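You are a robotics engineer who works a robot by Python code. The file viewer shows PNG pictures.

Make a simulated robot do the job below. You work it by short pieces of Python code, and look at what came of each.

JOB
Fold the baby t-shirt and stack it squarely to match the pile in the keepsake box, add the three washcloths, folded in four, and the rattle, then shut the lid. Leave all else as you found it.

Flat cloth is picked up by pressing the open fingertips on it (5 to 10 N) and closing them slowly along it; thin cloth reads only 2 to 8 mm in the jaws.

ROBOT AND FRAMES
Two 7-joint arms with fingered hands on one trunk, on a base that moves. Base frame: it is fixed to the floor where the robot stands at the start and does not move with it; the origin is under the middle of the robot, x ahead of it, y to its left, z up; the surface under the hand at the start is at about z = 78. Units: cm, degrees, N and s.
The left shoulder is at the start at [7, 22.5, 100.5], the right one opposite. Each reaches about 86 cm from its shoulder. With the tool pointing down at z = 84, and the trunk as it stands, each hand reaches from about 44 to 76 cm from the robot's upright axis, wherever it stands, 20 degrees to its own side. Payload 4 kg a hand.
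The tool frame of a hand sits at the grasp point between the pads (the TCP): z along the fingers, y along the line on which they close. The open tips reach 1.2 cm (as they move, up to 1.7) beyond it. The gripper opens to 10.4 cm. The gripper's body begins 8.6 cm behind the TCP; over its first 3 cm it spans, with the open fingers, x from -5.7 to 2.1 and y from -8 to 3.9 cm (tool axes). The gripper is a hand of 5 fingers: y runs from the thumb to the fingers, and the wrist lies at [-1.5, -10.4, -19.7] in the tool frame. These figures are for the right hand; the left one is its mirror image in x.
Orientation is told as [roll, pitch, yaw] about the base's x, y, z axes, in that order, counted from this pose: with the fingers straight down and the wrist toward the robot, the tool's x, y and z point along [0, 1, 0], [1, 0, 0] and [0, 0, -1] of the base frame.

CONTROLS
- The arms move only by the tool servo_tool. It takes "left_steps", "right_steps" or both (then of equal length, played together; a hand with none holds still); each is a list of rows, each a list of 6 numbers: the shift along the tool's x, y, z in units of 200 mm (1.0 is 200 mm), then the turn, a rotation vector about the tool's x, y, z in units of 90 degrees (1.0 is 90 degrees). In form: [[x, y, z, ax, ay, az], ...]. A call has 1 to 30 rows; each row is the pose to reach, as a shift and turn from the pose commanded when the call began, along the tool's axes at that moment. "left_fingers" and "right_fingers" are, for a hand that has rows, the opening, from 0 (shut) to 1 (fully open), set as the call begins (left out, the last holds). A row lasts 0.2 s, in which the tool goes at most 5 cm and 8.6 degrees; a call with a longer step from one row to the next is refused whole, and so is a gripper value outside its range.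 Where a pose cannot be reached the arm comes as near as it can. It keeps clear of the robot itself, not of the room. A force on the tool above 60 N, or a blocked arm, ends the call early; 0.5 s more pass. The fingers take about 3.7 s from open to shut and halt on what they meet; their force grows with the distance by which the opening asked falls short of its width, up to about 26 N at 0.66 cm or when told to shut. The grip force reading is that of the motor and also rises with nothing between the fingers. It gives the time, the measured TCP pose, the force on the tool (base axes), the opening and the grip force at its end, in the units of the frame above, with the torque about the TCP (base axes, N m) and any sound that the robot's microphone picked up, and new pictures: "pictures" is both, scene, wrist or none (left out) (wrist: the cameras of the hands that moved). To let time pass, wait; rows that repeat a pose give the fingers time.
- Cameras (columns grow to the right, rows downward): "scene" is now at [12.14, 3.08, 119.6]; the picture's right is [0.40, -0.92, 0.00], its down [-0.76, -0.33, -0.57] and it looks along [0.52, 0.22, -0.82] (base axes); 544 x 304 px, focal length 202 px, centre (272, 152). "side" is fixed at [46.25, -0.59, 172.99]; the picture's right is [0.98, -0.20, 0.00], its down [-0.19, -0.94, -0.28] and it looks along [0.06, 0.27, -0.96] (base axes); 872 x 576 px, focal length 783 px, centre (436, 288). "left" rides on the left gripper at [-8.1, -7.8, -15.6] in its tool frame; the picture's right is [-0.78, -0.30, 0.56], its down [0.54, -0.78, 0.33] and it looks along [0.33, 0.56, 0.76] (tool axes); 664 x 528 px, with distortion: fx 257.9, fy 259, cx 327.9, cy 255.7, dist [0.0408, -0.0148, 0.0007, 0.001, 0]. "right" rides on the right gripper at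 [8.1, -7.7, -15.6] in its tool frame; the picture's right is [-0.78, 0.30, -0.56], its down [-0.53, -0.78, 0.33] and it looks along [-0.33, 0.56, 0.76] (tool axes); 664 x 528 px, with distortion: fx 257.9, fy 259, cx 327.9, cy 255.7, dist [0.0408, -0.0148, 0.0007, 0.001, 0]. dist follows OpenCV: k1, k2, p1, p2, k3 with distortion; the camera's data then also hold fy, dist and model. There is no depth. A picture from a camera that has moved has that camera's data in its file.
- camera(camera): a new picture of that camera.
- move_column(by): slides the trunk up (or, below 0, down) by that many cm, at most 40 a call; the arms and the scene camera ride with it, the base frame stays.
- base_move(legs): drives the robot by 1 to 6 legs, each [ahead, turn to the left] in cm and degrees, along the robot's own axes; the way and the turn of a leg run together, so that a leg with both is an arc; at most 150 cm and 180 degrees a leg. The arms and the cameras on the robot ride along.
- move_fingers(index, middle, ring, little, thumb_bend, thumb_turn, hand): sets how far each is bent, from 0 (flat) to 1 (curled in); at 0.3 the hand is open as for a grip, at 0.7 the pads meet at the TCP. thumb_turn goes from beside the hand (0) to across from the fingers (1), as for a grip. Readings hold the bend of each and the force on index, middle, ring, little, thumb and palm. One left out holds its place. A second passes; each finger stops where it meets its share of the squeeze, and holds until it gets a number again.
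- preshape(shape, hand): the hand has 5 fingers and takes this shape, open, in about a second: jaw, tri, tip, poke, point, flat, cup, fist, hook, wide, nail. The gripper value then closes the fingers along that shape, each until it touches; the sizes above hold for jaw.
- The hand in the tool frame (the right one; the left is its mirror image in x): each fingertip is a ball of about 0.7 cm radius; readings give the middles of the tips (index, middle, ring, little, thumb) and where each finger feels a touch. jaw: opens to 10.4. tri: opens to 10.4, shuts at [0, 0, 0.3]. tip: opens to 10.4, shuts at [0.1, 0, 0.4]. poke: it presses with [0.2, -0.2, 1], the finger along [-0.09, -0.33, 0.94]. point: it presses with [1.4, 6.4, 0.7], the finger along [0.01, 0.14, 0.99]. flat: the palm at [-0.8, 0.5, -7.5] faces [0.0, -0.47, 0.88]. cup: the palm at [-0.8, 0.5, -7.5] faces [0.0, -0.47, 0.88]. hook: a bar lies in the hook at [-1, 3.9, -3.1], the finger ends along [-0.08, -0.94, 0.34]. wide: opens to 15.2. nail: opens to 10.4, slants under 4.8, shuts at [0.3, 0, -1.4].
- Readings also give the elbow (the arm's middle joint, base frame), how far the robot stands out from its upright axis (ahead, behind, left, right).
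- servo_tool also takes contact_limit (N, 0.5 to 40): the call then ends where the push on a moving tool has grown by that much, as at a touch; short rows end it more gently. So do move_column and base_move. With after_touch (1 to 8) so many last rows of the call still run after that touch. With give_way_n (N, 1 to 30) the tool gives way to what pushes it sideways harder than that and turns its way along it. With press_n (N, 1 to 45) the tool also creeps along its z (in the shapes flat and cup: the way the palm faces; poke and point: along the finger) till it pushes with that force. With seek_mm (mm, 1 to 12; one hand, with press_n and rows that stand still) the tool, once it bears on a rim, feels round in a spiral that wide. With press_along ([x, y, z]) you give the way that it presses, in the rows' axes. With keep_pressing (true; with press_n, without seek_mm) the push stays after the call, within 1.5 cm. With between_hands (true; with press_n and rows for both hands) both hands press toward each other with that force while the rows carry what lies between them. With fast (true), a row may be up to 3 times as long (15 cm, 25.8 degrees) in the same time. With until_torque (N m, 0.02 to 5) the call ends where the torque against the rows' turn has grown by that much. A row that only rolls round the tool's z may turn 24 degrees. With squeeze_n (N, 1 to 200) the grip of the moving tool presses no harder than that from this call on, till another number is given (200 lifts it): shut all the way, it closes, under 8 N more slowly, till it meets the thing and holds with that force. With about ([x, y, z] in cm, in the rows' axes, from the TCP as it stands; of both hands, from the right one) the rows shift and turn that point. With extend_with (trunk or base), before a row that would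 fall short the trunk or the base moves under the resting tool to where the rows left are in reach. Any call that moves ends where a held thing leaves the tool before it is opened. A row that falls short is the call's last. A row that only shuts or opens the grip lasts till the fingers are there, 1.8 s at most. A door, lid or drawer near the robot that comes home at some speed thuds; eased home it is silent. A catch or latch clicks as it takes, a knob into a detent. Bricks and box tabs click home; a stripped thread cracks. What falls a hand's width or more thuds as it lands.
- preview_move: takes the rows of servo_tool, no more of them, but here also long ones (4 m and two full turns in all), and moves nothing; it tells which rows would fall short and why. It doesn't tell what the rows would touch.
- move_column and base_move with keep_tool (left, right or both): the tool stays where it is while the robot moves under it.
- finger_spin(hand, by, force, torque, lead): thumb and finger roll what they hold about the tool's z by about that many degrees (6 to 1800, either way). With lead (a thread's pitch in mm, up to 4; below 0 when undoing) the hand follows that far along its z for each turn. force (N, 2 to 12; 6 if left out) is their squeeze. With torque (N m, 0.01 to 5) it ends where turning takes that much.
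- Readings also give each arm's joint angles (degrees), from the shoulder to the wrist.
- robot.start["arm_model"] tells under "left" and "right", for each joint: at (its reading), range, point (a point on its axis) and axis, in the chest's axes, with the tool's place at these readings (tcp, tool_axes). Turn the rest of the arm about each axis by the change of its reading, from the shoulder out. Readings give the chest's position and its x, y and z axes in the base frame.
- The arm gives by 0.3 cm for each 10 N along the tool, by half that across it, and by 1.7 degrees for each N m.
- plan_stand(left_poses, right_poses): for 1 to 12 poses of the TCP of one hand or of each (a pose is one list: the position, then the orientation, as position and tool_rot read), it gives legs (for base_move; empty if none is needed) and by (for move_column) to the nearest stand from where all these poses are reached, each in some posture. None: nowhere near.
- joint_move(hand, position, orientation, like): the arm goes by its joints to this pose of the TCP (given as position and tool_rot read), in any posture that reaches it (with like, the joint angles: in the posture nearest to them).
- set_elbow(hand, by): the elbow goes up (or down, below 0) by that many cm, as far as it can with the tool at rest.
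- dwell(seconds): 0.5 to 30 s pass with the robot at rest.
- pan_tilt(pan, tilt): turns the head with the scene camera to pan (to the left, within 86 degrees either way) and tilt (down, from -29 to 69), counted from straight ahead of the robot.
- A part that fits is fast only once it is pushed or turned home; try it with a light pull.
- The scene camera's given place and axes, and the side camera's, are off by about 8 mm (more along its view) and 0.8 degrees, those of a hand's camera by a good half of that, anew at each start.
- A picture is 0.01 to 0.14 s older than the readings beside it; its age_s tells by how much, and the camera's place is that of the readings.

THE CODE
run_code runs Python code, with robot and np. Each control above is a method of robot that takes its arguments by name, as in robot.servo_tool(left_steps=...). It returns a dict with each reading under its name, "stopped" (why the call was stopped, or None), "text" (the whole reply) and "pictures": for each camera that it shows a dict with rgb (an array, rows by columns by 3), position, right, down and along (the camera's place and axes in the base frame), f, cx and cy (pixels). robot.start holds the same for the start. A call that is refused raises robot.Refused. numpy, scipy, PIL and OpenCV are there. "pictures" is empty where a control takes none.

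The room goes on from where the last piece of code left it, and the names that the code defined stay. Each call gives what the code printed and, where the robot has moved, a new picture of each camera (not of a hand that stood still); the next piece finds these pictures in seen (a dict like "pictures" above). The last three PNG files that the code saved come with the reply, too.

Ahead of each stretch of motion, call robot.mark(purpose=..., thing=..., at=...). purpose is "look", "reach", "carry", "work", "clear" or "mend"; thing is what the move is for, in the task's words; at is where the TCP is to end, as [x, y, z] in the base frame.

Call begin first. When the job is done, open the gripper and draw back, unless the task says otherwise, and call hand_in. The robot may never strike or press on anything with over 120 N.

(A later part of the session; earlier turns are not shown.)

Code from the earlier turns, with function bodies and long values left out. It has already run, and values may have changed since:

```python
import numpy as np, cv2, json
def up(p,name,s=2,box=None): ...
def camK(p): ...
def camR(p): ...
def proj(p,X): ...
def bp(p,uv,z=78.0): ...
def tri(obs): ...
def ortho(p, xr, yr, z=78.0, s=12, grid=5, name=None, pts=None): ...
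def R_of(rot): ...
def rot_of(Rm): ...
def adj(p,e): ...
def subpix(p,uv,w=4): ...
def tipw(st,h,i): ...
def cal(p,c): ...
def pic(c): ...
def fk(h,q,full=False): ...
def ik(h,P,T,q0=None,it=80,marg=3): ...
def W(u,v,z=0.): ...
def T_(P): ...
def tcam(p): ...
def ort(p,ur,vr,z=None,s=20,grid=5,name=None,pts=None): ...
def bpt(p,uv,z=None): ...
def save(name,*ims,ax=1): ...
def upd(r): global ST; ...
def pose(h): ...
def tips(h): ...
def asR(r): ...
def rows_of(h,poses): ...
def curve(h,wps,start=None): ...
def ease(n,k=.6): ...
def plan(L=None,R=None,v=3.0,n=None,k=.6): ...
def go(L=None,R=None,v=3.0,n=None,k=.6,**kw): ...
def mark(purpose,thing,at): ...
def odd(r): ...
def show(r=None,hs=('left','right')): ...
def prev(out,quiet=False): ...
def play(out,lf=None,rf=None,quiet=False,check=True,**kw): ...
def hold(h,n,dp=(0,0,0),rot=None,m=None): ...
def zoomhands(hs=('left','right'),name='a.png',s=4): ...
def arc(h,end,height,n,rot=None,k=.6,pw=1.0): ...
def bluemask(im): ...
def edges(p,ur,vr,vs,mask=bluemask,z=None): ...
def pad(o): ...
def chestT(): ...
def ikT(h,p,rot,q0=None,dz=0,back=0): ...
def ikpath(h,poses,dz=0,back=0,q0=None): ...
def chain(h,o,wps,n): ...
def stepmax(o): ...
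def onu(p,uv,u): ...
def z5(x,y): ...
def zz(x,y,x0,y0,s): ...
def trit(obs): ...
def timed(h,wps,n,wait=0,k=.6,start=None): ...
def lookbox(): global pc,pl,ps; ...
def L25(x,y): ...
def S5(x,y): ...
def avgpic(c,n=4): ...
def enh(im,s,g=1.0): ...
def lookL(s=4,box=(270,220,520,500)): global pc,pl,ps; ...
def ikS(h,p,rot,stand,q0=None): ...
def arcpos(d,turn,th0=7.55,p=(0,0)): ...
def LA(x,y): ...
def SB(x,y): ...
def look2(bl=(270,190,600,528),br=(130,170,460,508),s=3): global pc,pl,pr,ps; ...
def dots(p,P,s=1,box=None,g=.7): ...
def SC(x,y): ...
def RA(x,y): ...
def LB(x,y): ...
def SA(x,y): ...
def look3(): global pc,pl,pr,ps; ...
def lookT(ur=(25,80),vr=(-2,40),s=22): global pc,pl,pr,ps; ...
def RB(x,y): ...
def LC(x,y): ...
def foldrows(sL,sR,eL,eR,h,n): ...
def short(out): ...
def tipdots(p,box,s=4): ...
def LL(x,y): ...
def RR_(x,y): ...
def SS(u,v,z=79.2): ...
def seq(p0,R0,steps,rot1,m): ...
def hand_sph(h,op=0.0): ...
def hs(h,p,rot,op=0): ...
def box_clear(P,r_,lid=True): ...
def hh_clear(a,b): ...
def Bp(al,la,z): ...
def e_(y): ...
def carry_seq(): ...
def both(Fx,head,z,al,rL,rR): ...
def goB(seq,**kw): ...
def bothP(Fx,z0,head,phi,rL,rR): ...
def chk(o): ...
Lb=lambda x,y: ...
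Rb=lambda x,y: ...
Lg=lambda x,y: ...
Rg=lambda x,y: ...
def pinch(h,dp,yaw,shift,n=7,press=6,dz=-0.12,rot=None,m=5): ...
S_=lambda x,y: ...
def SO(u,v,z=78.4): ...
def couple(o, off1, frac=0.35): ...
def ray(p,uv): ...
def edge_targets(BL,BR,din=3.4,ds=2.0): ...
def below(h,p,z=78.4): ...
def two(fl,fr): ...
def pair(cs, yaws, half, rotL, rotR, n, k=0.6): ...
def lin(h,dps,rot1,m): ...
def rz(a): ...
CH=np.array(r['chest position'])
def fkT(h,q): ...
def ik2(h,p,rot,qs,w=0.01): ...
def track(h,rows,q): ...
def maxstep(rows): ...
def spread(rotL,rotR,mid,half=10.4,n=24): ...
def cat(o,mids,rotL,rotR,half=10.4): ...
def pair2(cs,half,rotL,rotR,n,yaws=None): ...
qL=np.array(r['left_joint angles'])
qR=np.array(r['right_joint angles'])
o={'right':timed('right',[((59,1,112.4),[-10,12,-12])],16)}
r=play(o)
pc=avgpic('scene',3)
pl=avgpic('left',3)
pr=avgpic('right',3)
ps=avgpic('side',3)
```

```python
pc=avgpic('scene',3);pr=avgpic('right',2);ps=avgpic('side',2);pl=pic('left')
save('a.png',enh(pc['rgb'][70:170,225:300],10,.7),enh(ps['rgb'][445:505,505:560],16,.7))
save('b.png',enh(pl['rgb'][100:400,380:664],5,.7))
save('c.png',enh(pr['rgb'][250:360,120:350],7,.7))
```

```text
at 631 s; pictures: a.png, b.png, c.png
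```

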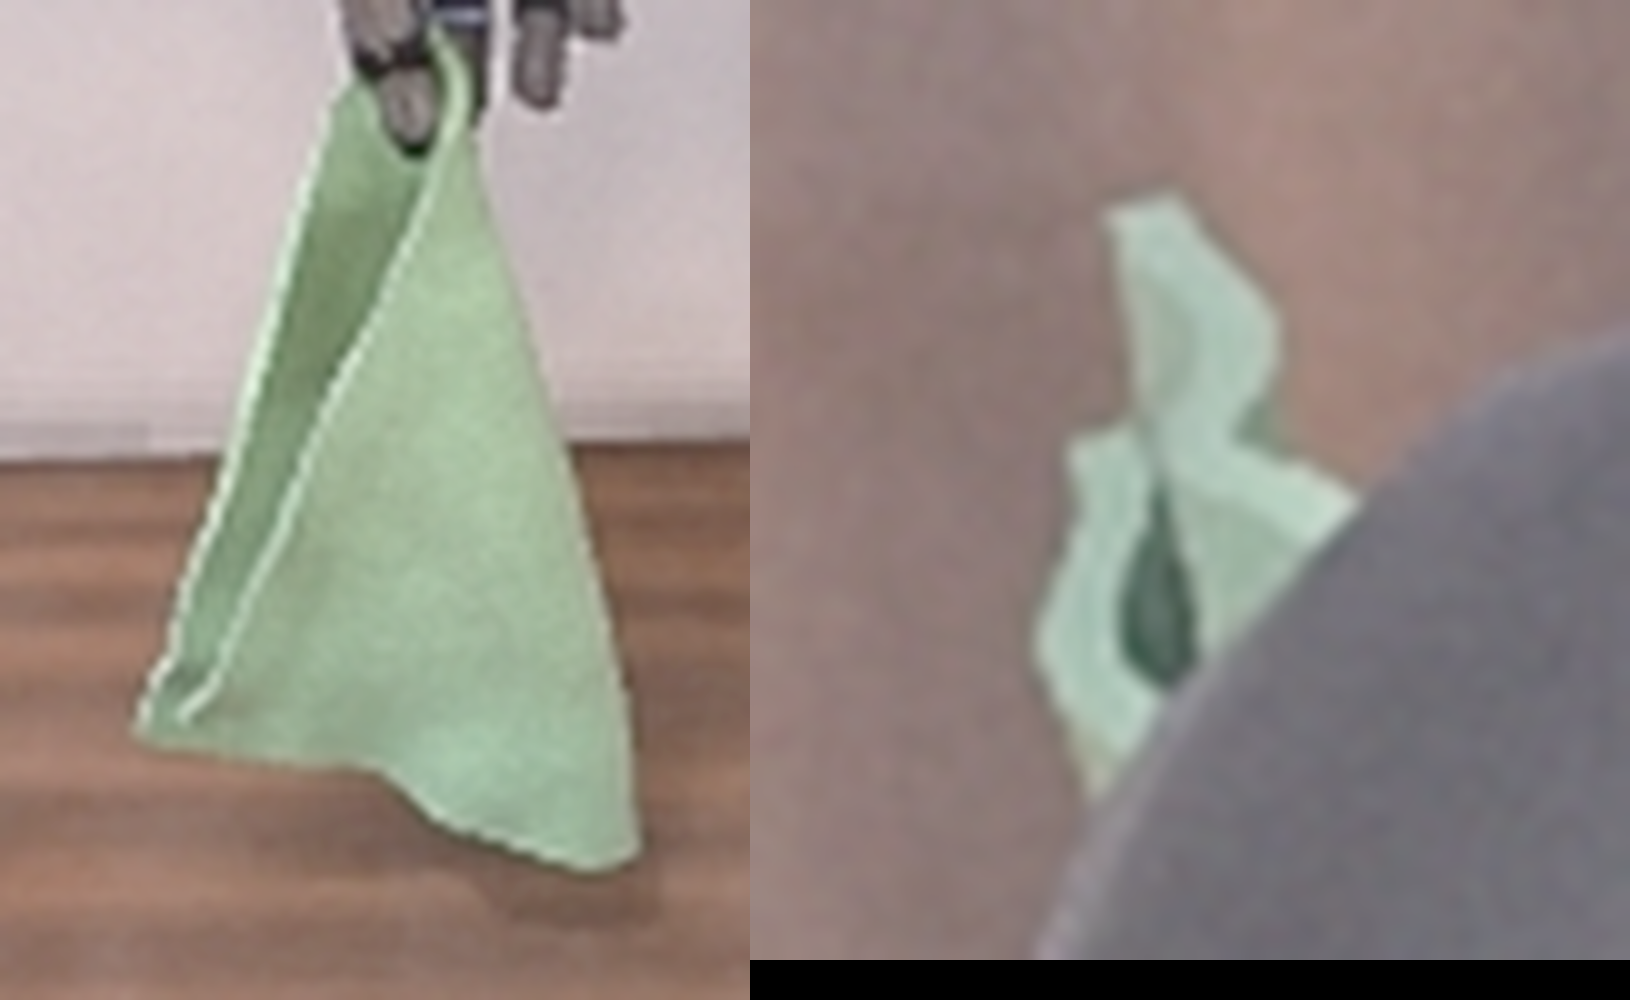

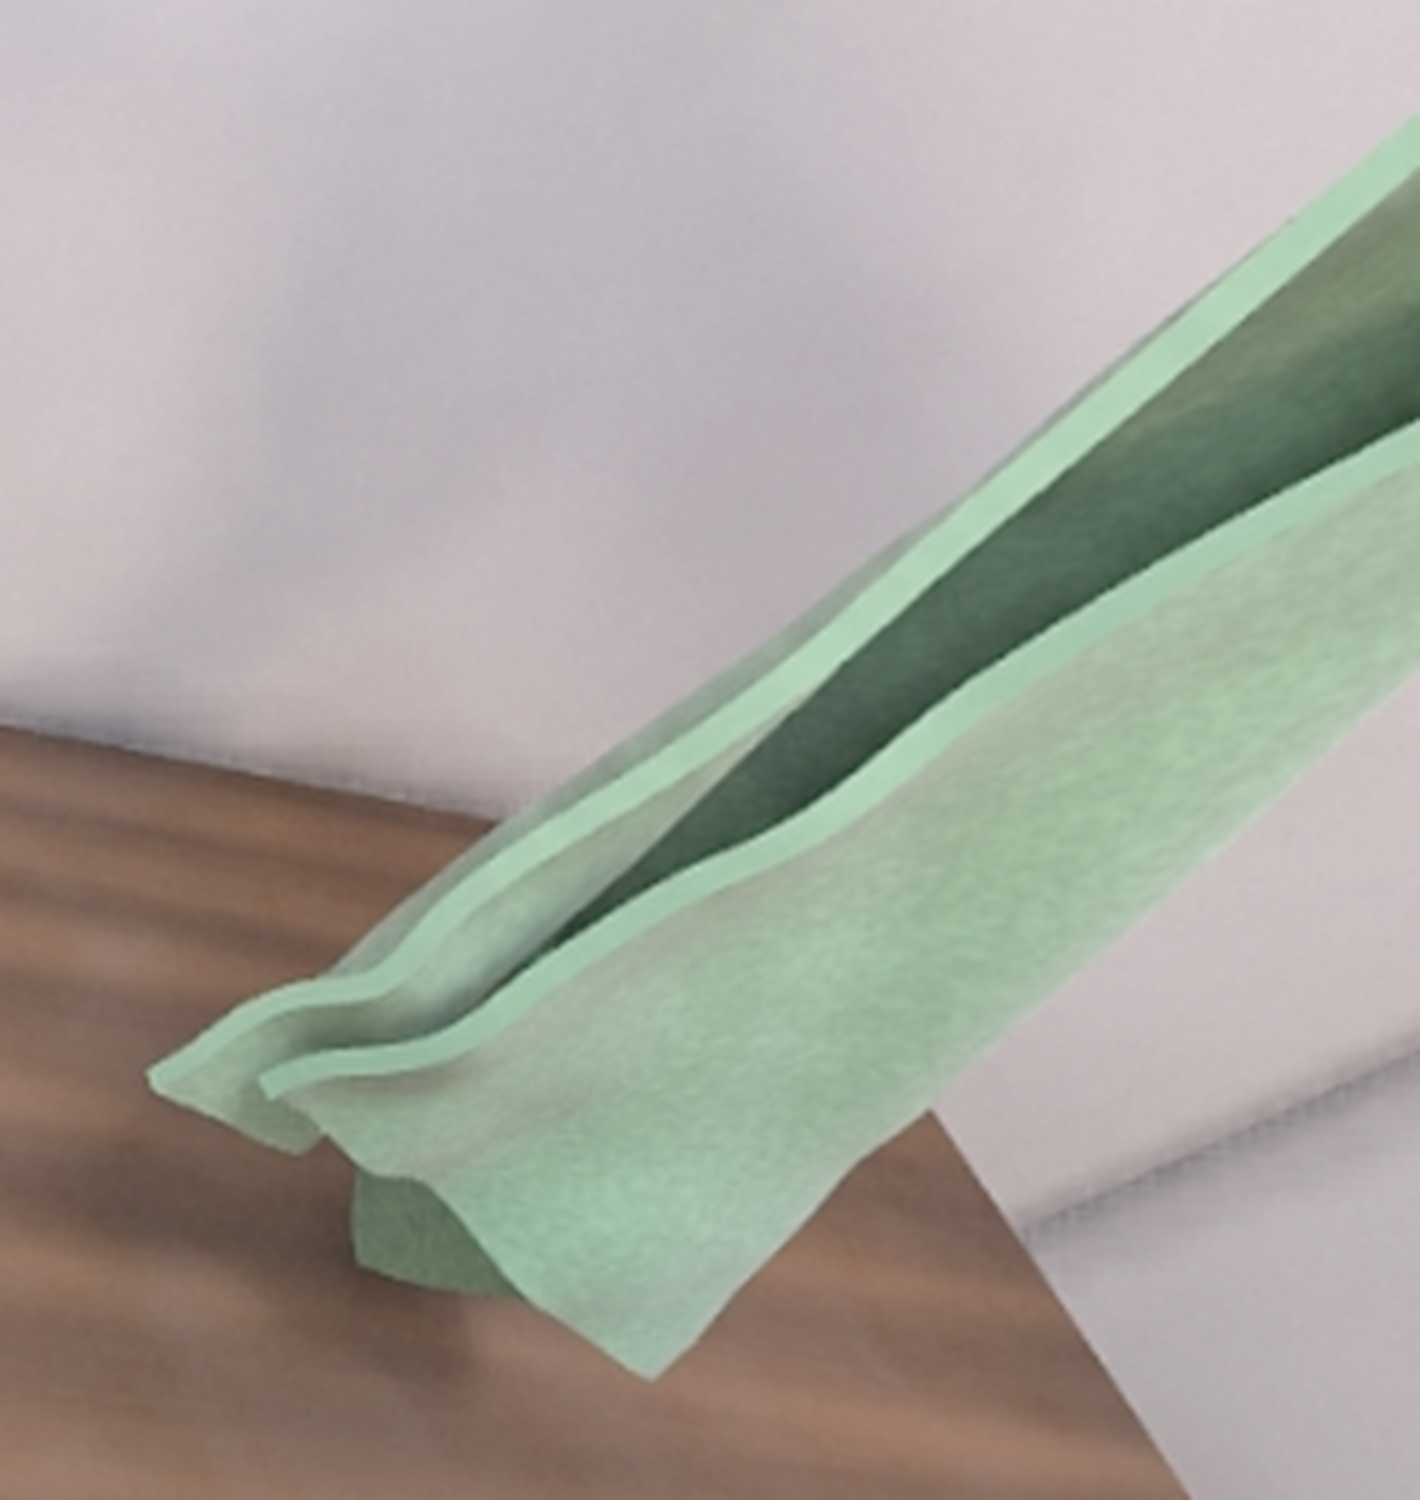

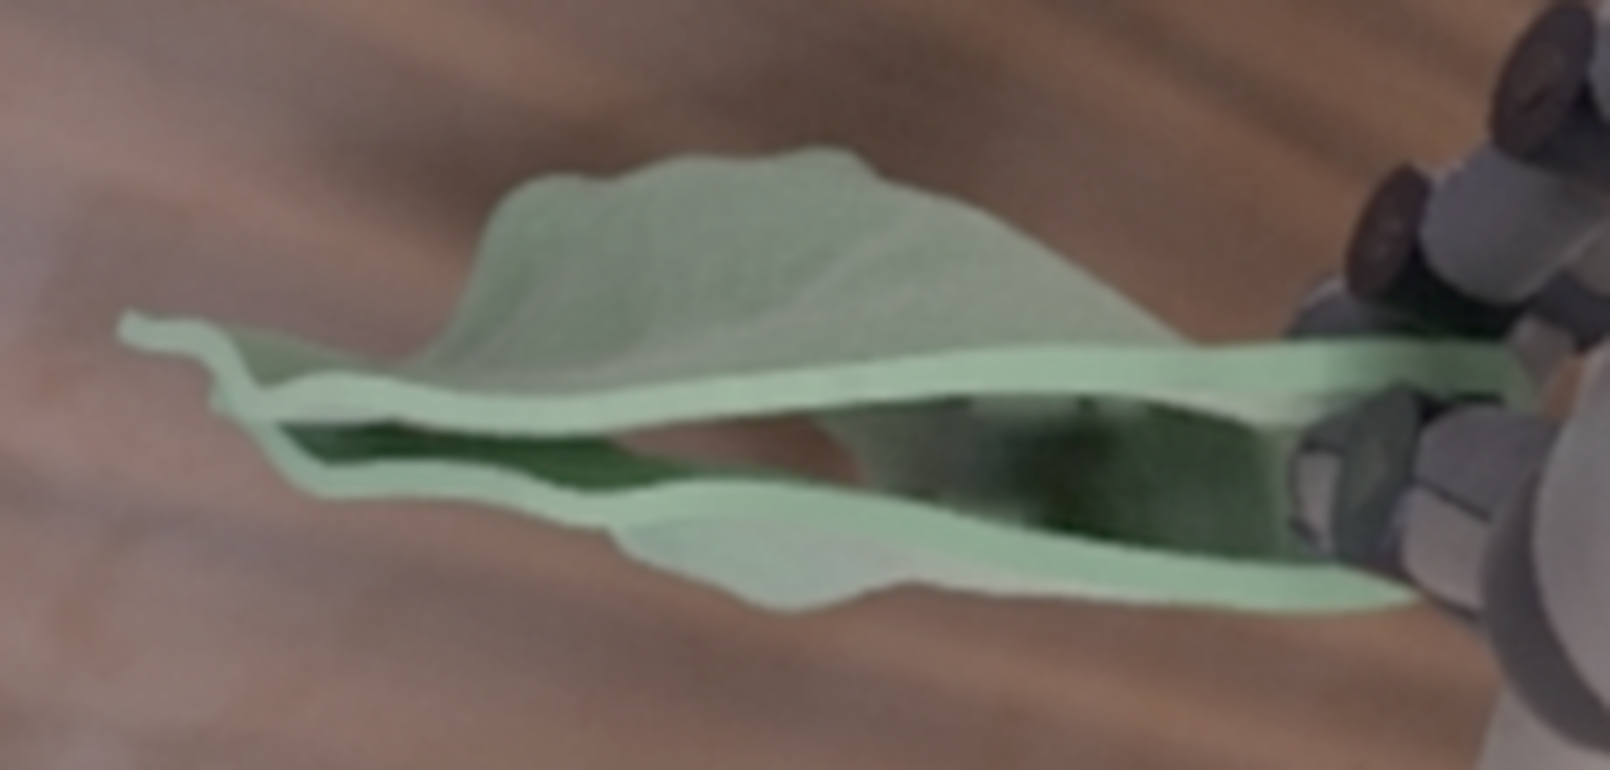

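```python
A,e=trit([(pl,(410,315.6)),(ps,(529,457.4)),(pr,(137.4,296)),(pc,(238.6,143))]);print(A,e)
B,e=trit([(pl,(433.2,316.6)),(ps,(526.4,471.9)),(pr,(150.7,305.6)),(pc,(243,141.6))]);print(B,e)
print(trit([(pl,(410,315.6)),(ps,(529,457.4))]),trit([(pl,(433.2,316.6)),(ps,(526.4,471.9))]))
def dense(P,n=200):
    P=np.array(P,float);d=np.r_[0,np.cumsum(np.linalg.norm(np.diff(P,axis=0),axis=1))];t=np.linspace(0,d[-1],n)
    return np.c_[np.interp(t,d,P[:,0]),np.interp(t,d,P[:,1])]
def curve3(p1,pts1,p2,pts2):
    out=[];D=dense(pts2,150)
    for a in pts1:
        best=min((trit([(p1,tuple(a)),(p2,tuple(b))]) for b in D),key=lambda x:np.abs(x[1]).sum());out.append(best[0])
    return np.array(out)
fL=lambda P:np.array(P)/5+[379.6,99.6];fC=lambda P:np.array(P)/10+[224.55,69.55]
EA=curve3(pl,fL([(152,1080),(270,1000),(380,985),(470,895),(650,780),(850,640),(1100,410),(1400,160)]),pc,fC([(135,745),(145,715),(175,650),(195,570),(235,470),(275,310),(310,180),(340,105)]))
EB=curve3(pl,fL([(268,1085),(350,1060),(450,1045),(650,905),(820,820),(1000,680),(1200,555),(1400,450)]),pc,fC([(175,730),(215,680),(250,600),(290,500),(340,375),(400,260),(445,150),(460,90)]))
print(np.round(np.c_[EA,EB],1))
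print(np.round(tips('left'),1))
```

```text
[55.46 10.39 91.76] [[1.0, -0.5], [0.5, -0.2], [0.2, -0.3], [-0.2, 0.5]]
[54.93  8.92 93.04] [[1.3, -0.9], [0.8, -0.1], [0.5, -0.2], [-0.3, 0.7]]
(array([55.45, 10.41, 91.62]), [[0.2, 0.3], [0.2, -0.2]]) (array([54.89,  8.95, 92.88]), [[0.2, 0.3], [0.2, -0.2]])
[[ 55.4  10.5  91.7  54.8   9.1  93.1]
 [ 55.8   9.4  94.2  54.6   8.4  94.4]
 [ 54.9   8.9  96.2  54.2   7.8  95.9]
 [ 55.6   8.2  97.8  55.    6.3  98.9]
 [ 55.7   7.3 100.6  55.    5.5 101. ]
 [ 56.2   6.2 103.1  55.7   4.5 103.2]
 [ 57.2   5.2 106.1  56.    3.7 105.2]
 [ 57.8   4.3 109.1  56.    3.1 106.9]]
[[55.5 19.1 95.4]
 [55.1 20.1 94.1]
 [54.6 21.5 93. ]
 [54.2 23.3 92.6]
 [50.9 18.  94.7]]
at 631 s; pictures: none, as the robot has not moved
```

```python
rotG=[-64,0,14];Rg=asR(rotG);yh,zh=Rg[:,1],Rg[:,2];print(np.round(Rg,2))
E1=np.array([56.5,5.9,104.0])
P1=E1+0.95*yh+0.0*zh
o={'left':timed('left',[(P1-6*zh+[0,0,-1.2],[-60,-1,16]),(P1-2.5*zh,rotG),(P1,rotG)],14)}
print(np.round(P1,1),np.round(track('left',o['left'],qL)[-1]),maxstep(o['left']),short(o))
chk({'left':o['left'],'right':hold('right',len(o['left']))})
mark('reach','green washcloth',P1)
r=play(o,lf=0.2)
print(r['left_joint angles']);print(np.round(tips('left'),1))
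pc=avgpic('scene',3);pr=avgpic('right',2);ps=avgpic('side',2);pl=pic('left')
save('a.png',enh(pc['rgb'][60:170,200:300],10,.7))
save('b.png',enh(pl['rgb'][150:500,200:550],4,.7))
save('c.png',enh(pr['rgb'][210:400,100:380],6,.7))
```

```text
[[-0.11  0.97  0.22]
 [ 0.43  0.24 -0.87]
 [-0.9   0.   -0.44]]
[ 57.4   6.1 104. ] [ 74.  67. -98. 134.  -3. -42. 158.] (np.float64(2.106064836959745), np.float64(1.8012092653679141)) OK
hh 7.2 box [np.float64(12.7), np.float64(14.9)]
t 634.6 stopped: None {'stops so far': 1}
  left [ 57.43   6.09 103.95] [-63.6    0.2   13.85] F [-1.93  0.85  2.7 ] w 1.99 gf 0.1 [0.0, 0.0, 0.0, 0.0, 0.0, 0.0]
[76.0, 66.3, -100.0, 134.5, -2.2, -41.6, 158.0]
[[ 59.2   5.9 104.3]
 [ 59.    6.6 102.8]
 [ 58.9   7.8 101.4]
 [ 58.7   9.5 100.5]
 [ 55.8   5.4 103.9]]
at 635 s; pictures: scene, left, side, a.png, b.png, c.png
```

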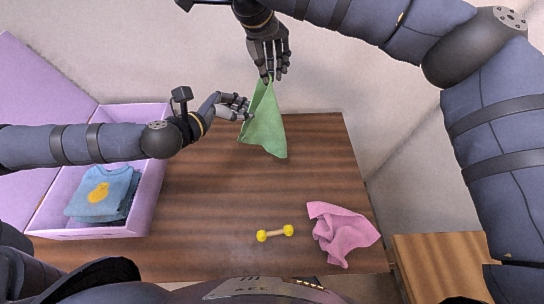

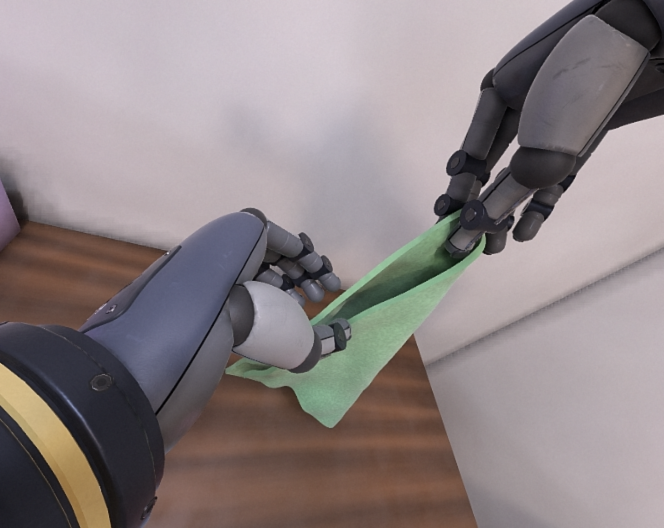

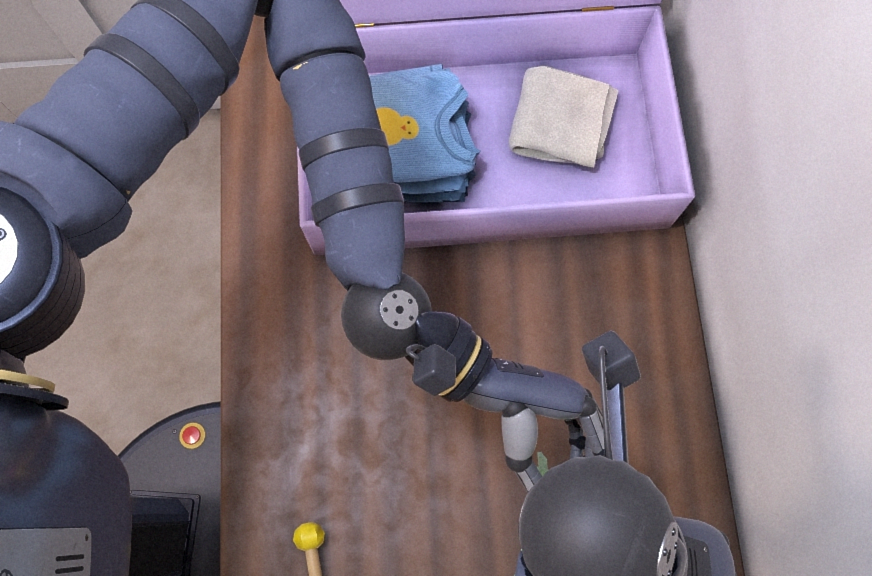

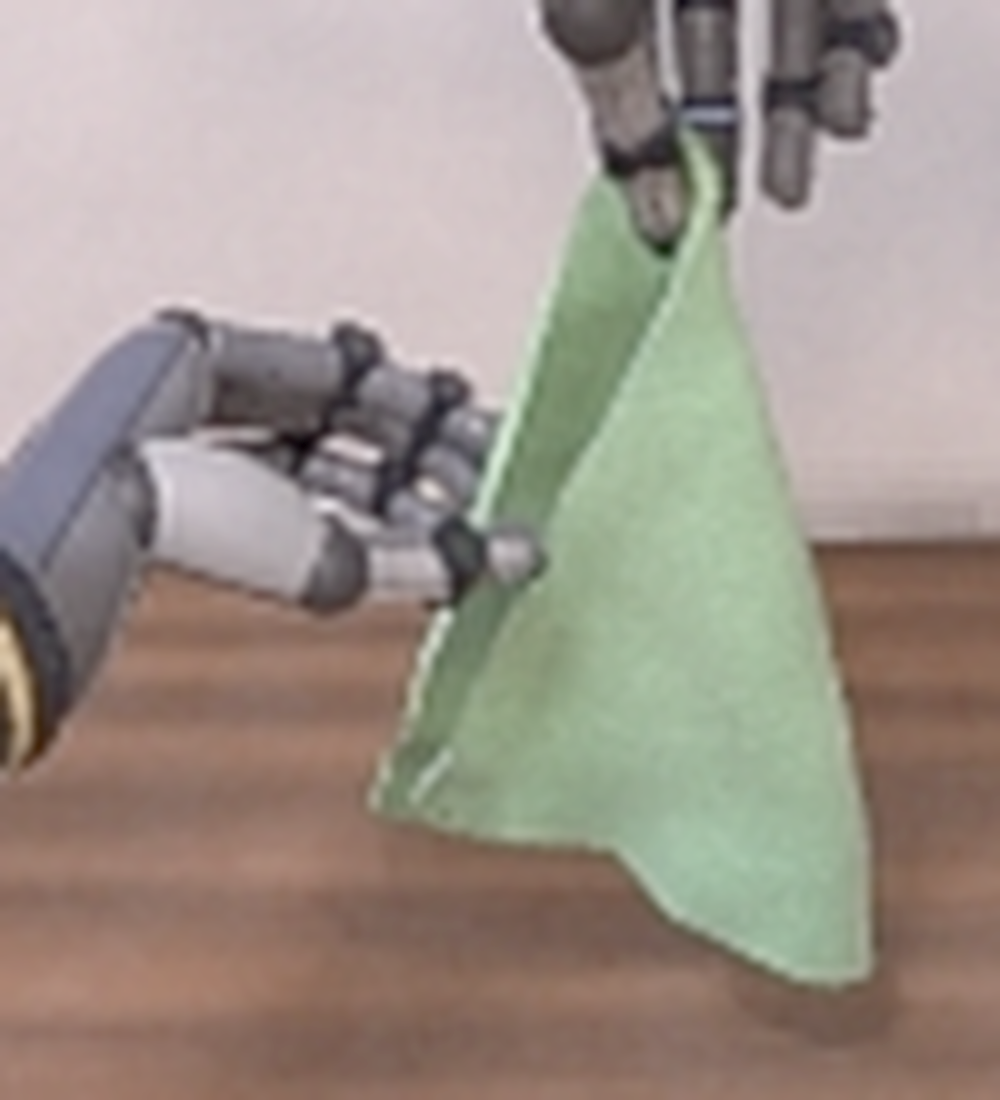

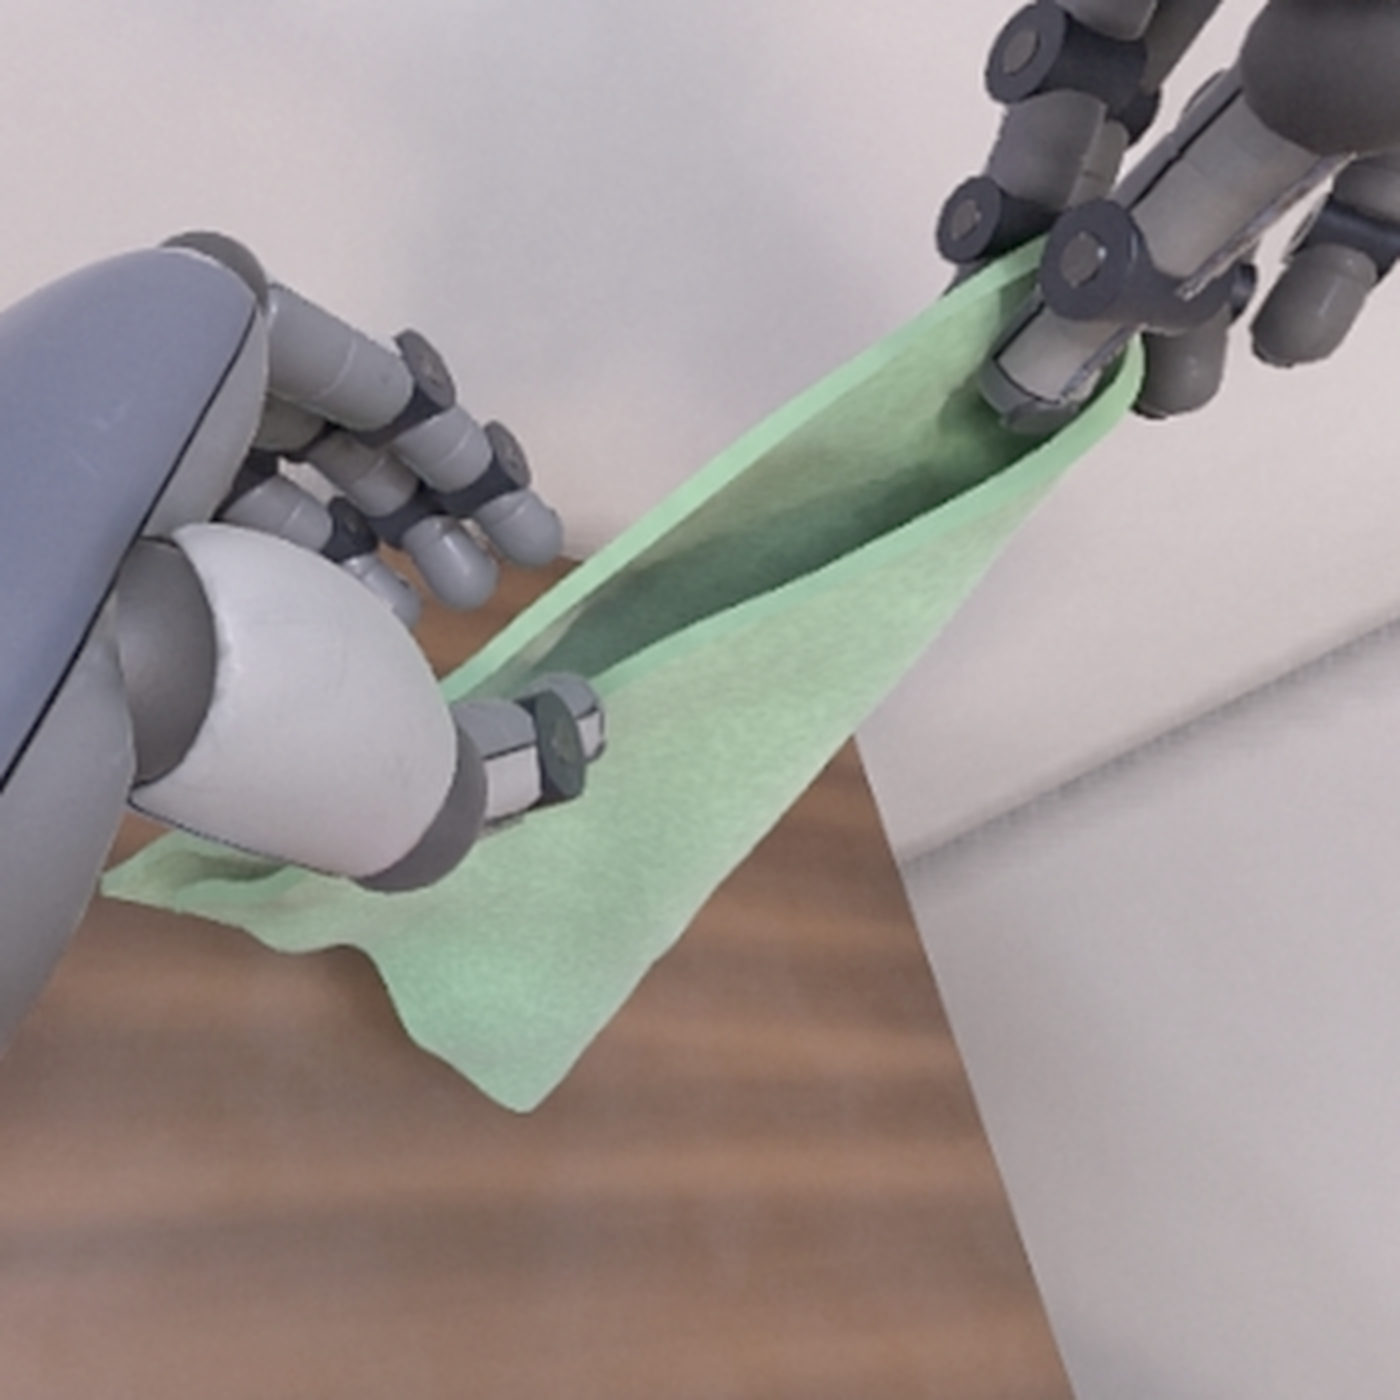

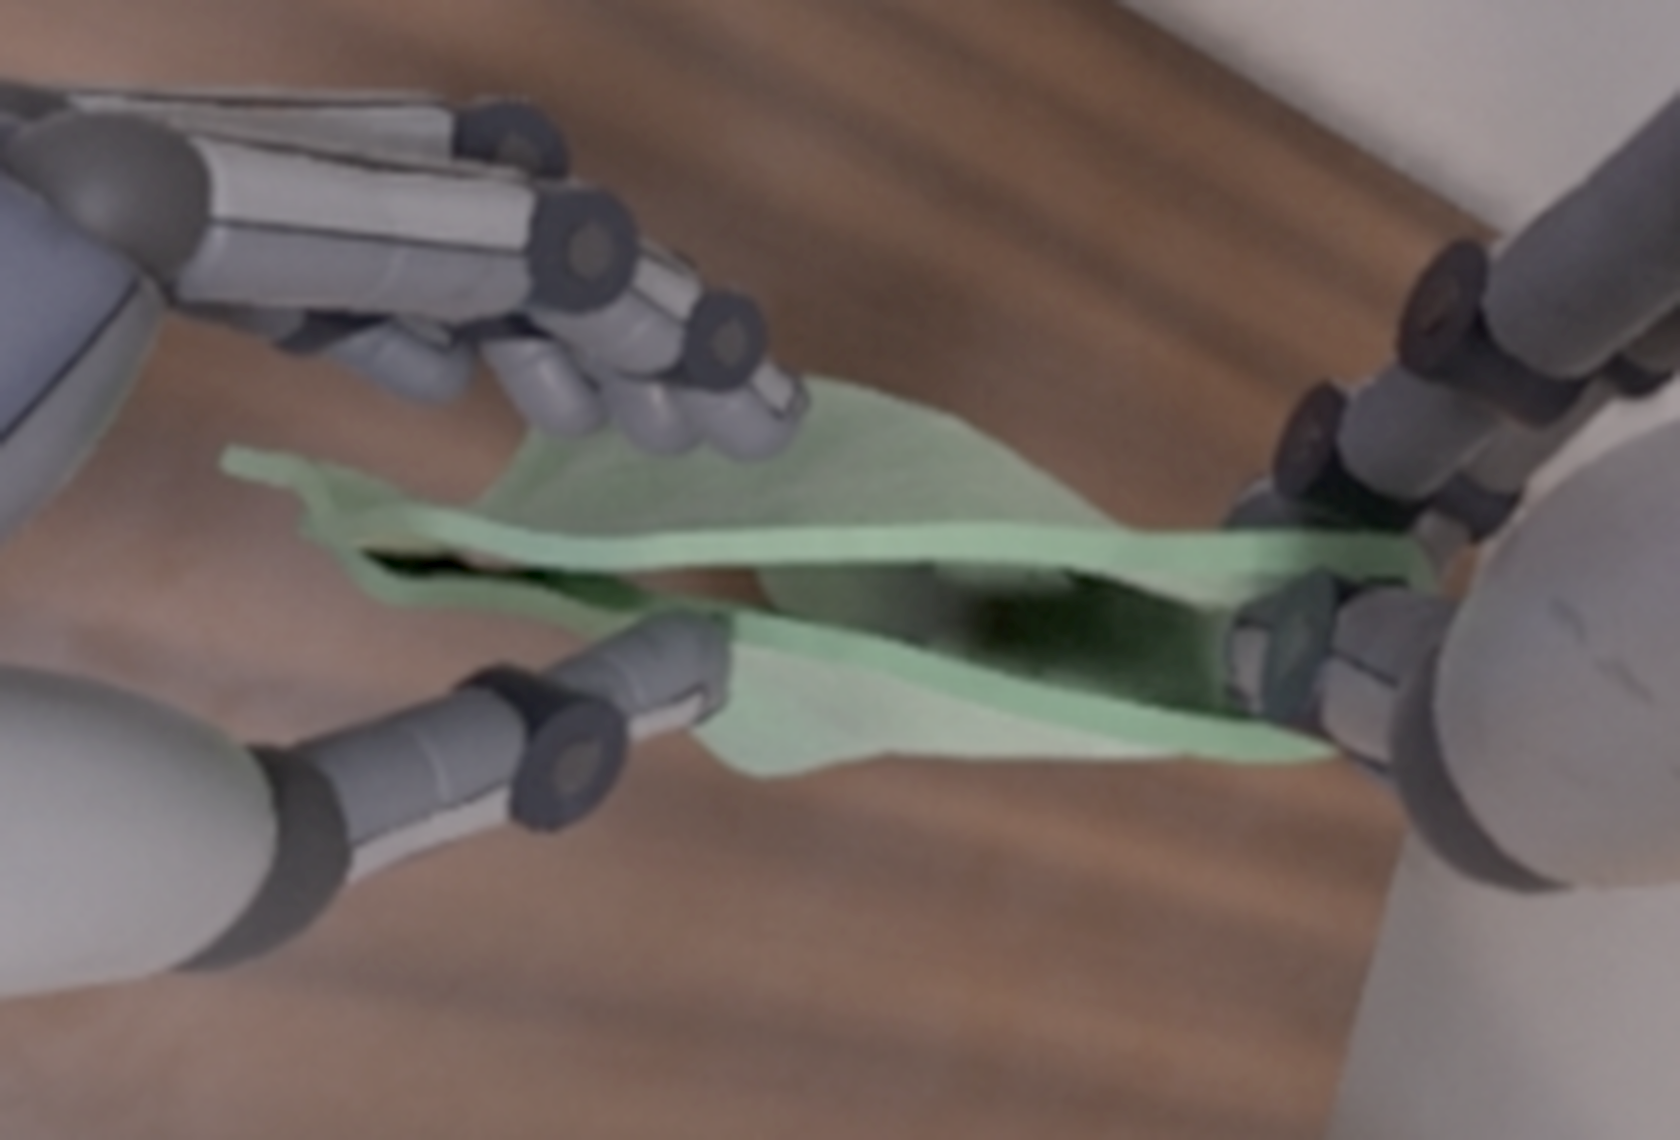

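```python
qr=tcam(pr);print(np.round(qr['position'],1))
for P in list(EA)+list(EB)+[tips('left')[4]]: print(np.round(P,1),np.round(np.array(proj(qr,P)).ravel()[:2],1))
fL=lambda P:np.array(P)/4+[199.6,149.6];fC=lambda P:np.array(P)/10+[199.55,59.55];fR=lambda P:np.array(P)/6+[99.6,209.6]
sa=fC([(372,805),(400,725),(440,615),(485,495),(540,330),(580,215),(605,175)]);sb=fC([(415,800),(450,745),(490,630),(550,520),(620,370),(680,260),(715,190)])
EA2=curve3(pr,fR([(230,458),(420,520),(600,552),(800,543),(1000,538),(1200,555)]),pc,sa)
EB2=curve3(pr,fR([(310,520),(400,590),(600,615),(800,643),(1000,698),(1200,735)]),pc,sb)
print(np.round(np.c_[EA2,EB2],1))
```

```text
[ 56.7  12.1 127.4]
[55.4 10.5 91.7] [137.  295.8]
[55.8  9.4 94.2] [151.  297.1]
[54.9  8.9 96.2] [153.9 308.6]
[55.6  8.2 97.8] [166.8 305.3]
[ 55.7   7.3 100.6] [182.4 309.1]
[ 56.2   6.2 103.1] [203.4 309.5]
[ 57.2   5.2 106.1] [230.4 304.9]
[ 57.8   4.3 109.1] [258.4 304. ]
[54.8  9.1 93.1] [149.2 306.2]
[54.6  8.4 94.4] [156.8 310.7]
[54.2  7.8 95.9] [162.6 318.6]
[55.   6.3 98.9] [187. 318.]
[ 55.    5.5 101. ] [200.1 323. ]
[ 55.7   4.5 103.2] [221.  320.8]
[ 56.    3.7 105.2] [238.7 322.8]
[ 56.    3.1 106.9] [252.7 328.1]
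[ 55.8   5.4 103.9] [213.5 318.4]
[[ 56.4  10.8  92.3  55.8   9.3  93.3]
 [ 56.4   8.5  98.8  55.2   8.   96.5]
 [ 56.7   6.8 103.1  55.9   6.  101.4]
 [ 57.6   5.3 106.6  56.4   4.2 104.9]
 [ 58.2   4.1 109.6  56.5   2.8 108.4]
 [ 58.6   3.  112.4  56.8   1.4 111.1]]
at 635 s; pictures: none, as the robot has not moved
```

```python
offT=pose('left')[0]-tips('left')[4];print(np.round(offT,2))
TH=[(56.5,5.5,106.0),(57.15,4.2,107.7),(57.45,2.9,107.4),(57.2,2.6,106.2)]
o={'left':timed('left',[(np.array(t)+offT,rotG) for t in TH],10)}
print(maxstep(o['left']),short(o));chk({'left':o['left'],'right':hold('right',len(o['left']))})
mark('reach','green washcloth',np.array(TH[-1])+offT)
r=play(o)
print(np.round(tips('left'),1))
pc=avgpic('scene',3);pr=avgpic('right',2);ps=avgpic('side',2);pl=pic('left')
save('a.png',enh(pc['rgb'][60:170,200:300],10,.7))
save('b.png',enh(pl['rgb'][150:500,200:550],4,.7))
save('c.png',enh(pr['rgb'][210:400,100:380],6,.7))
```

```text
[1.65 0.7  0.09]
(np.float64(0.15938144381406882), np.float64(1.068151570666508)) OK
hh 2.8 box [np.float64(17.8), np.float64(14.9)]
t 637.1 stopped: None {'stops so far': 1}
  left [ 58.91   3.36 106.24] [-64.2   -0.1   14.35] F [-1.8  -0.14  2.8 ] w 1.99 gf 0.0 [0.0, 0.0, 0.1, 0.0, 0.0, 0.0]
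[[ 60.7   3.2 106.6]
 [ 60.5   3.9 105.1]
 [ 60.4   5.  103.7]
 [ 60.2   6.7 102.8]
 [ 57.3   2.6 106.1]]
at 639 s; pictures: scene, left, side, a.png, b.png, c.png
```

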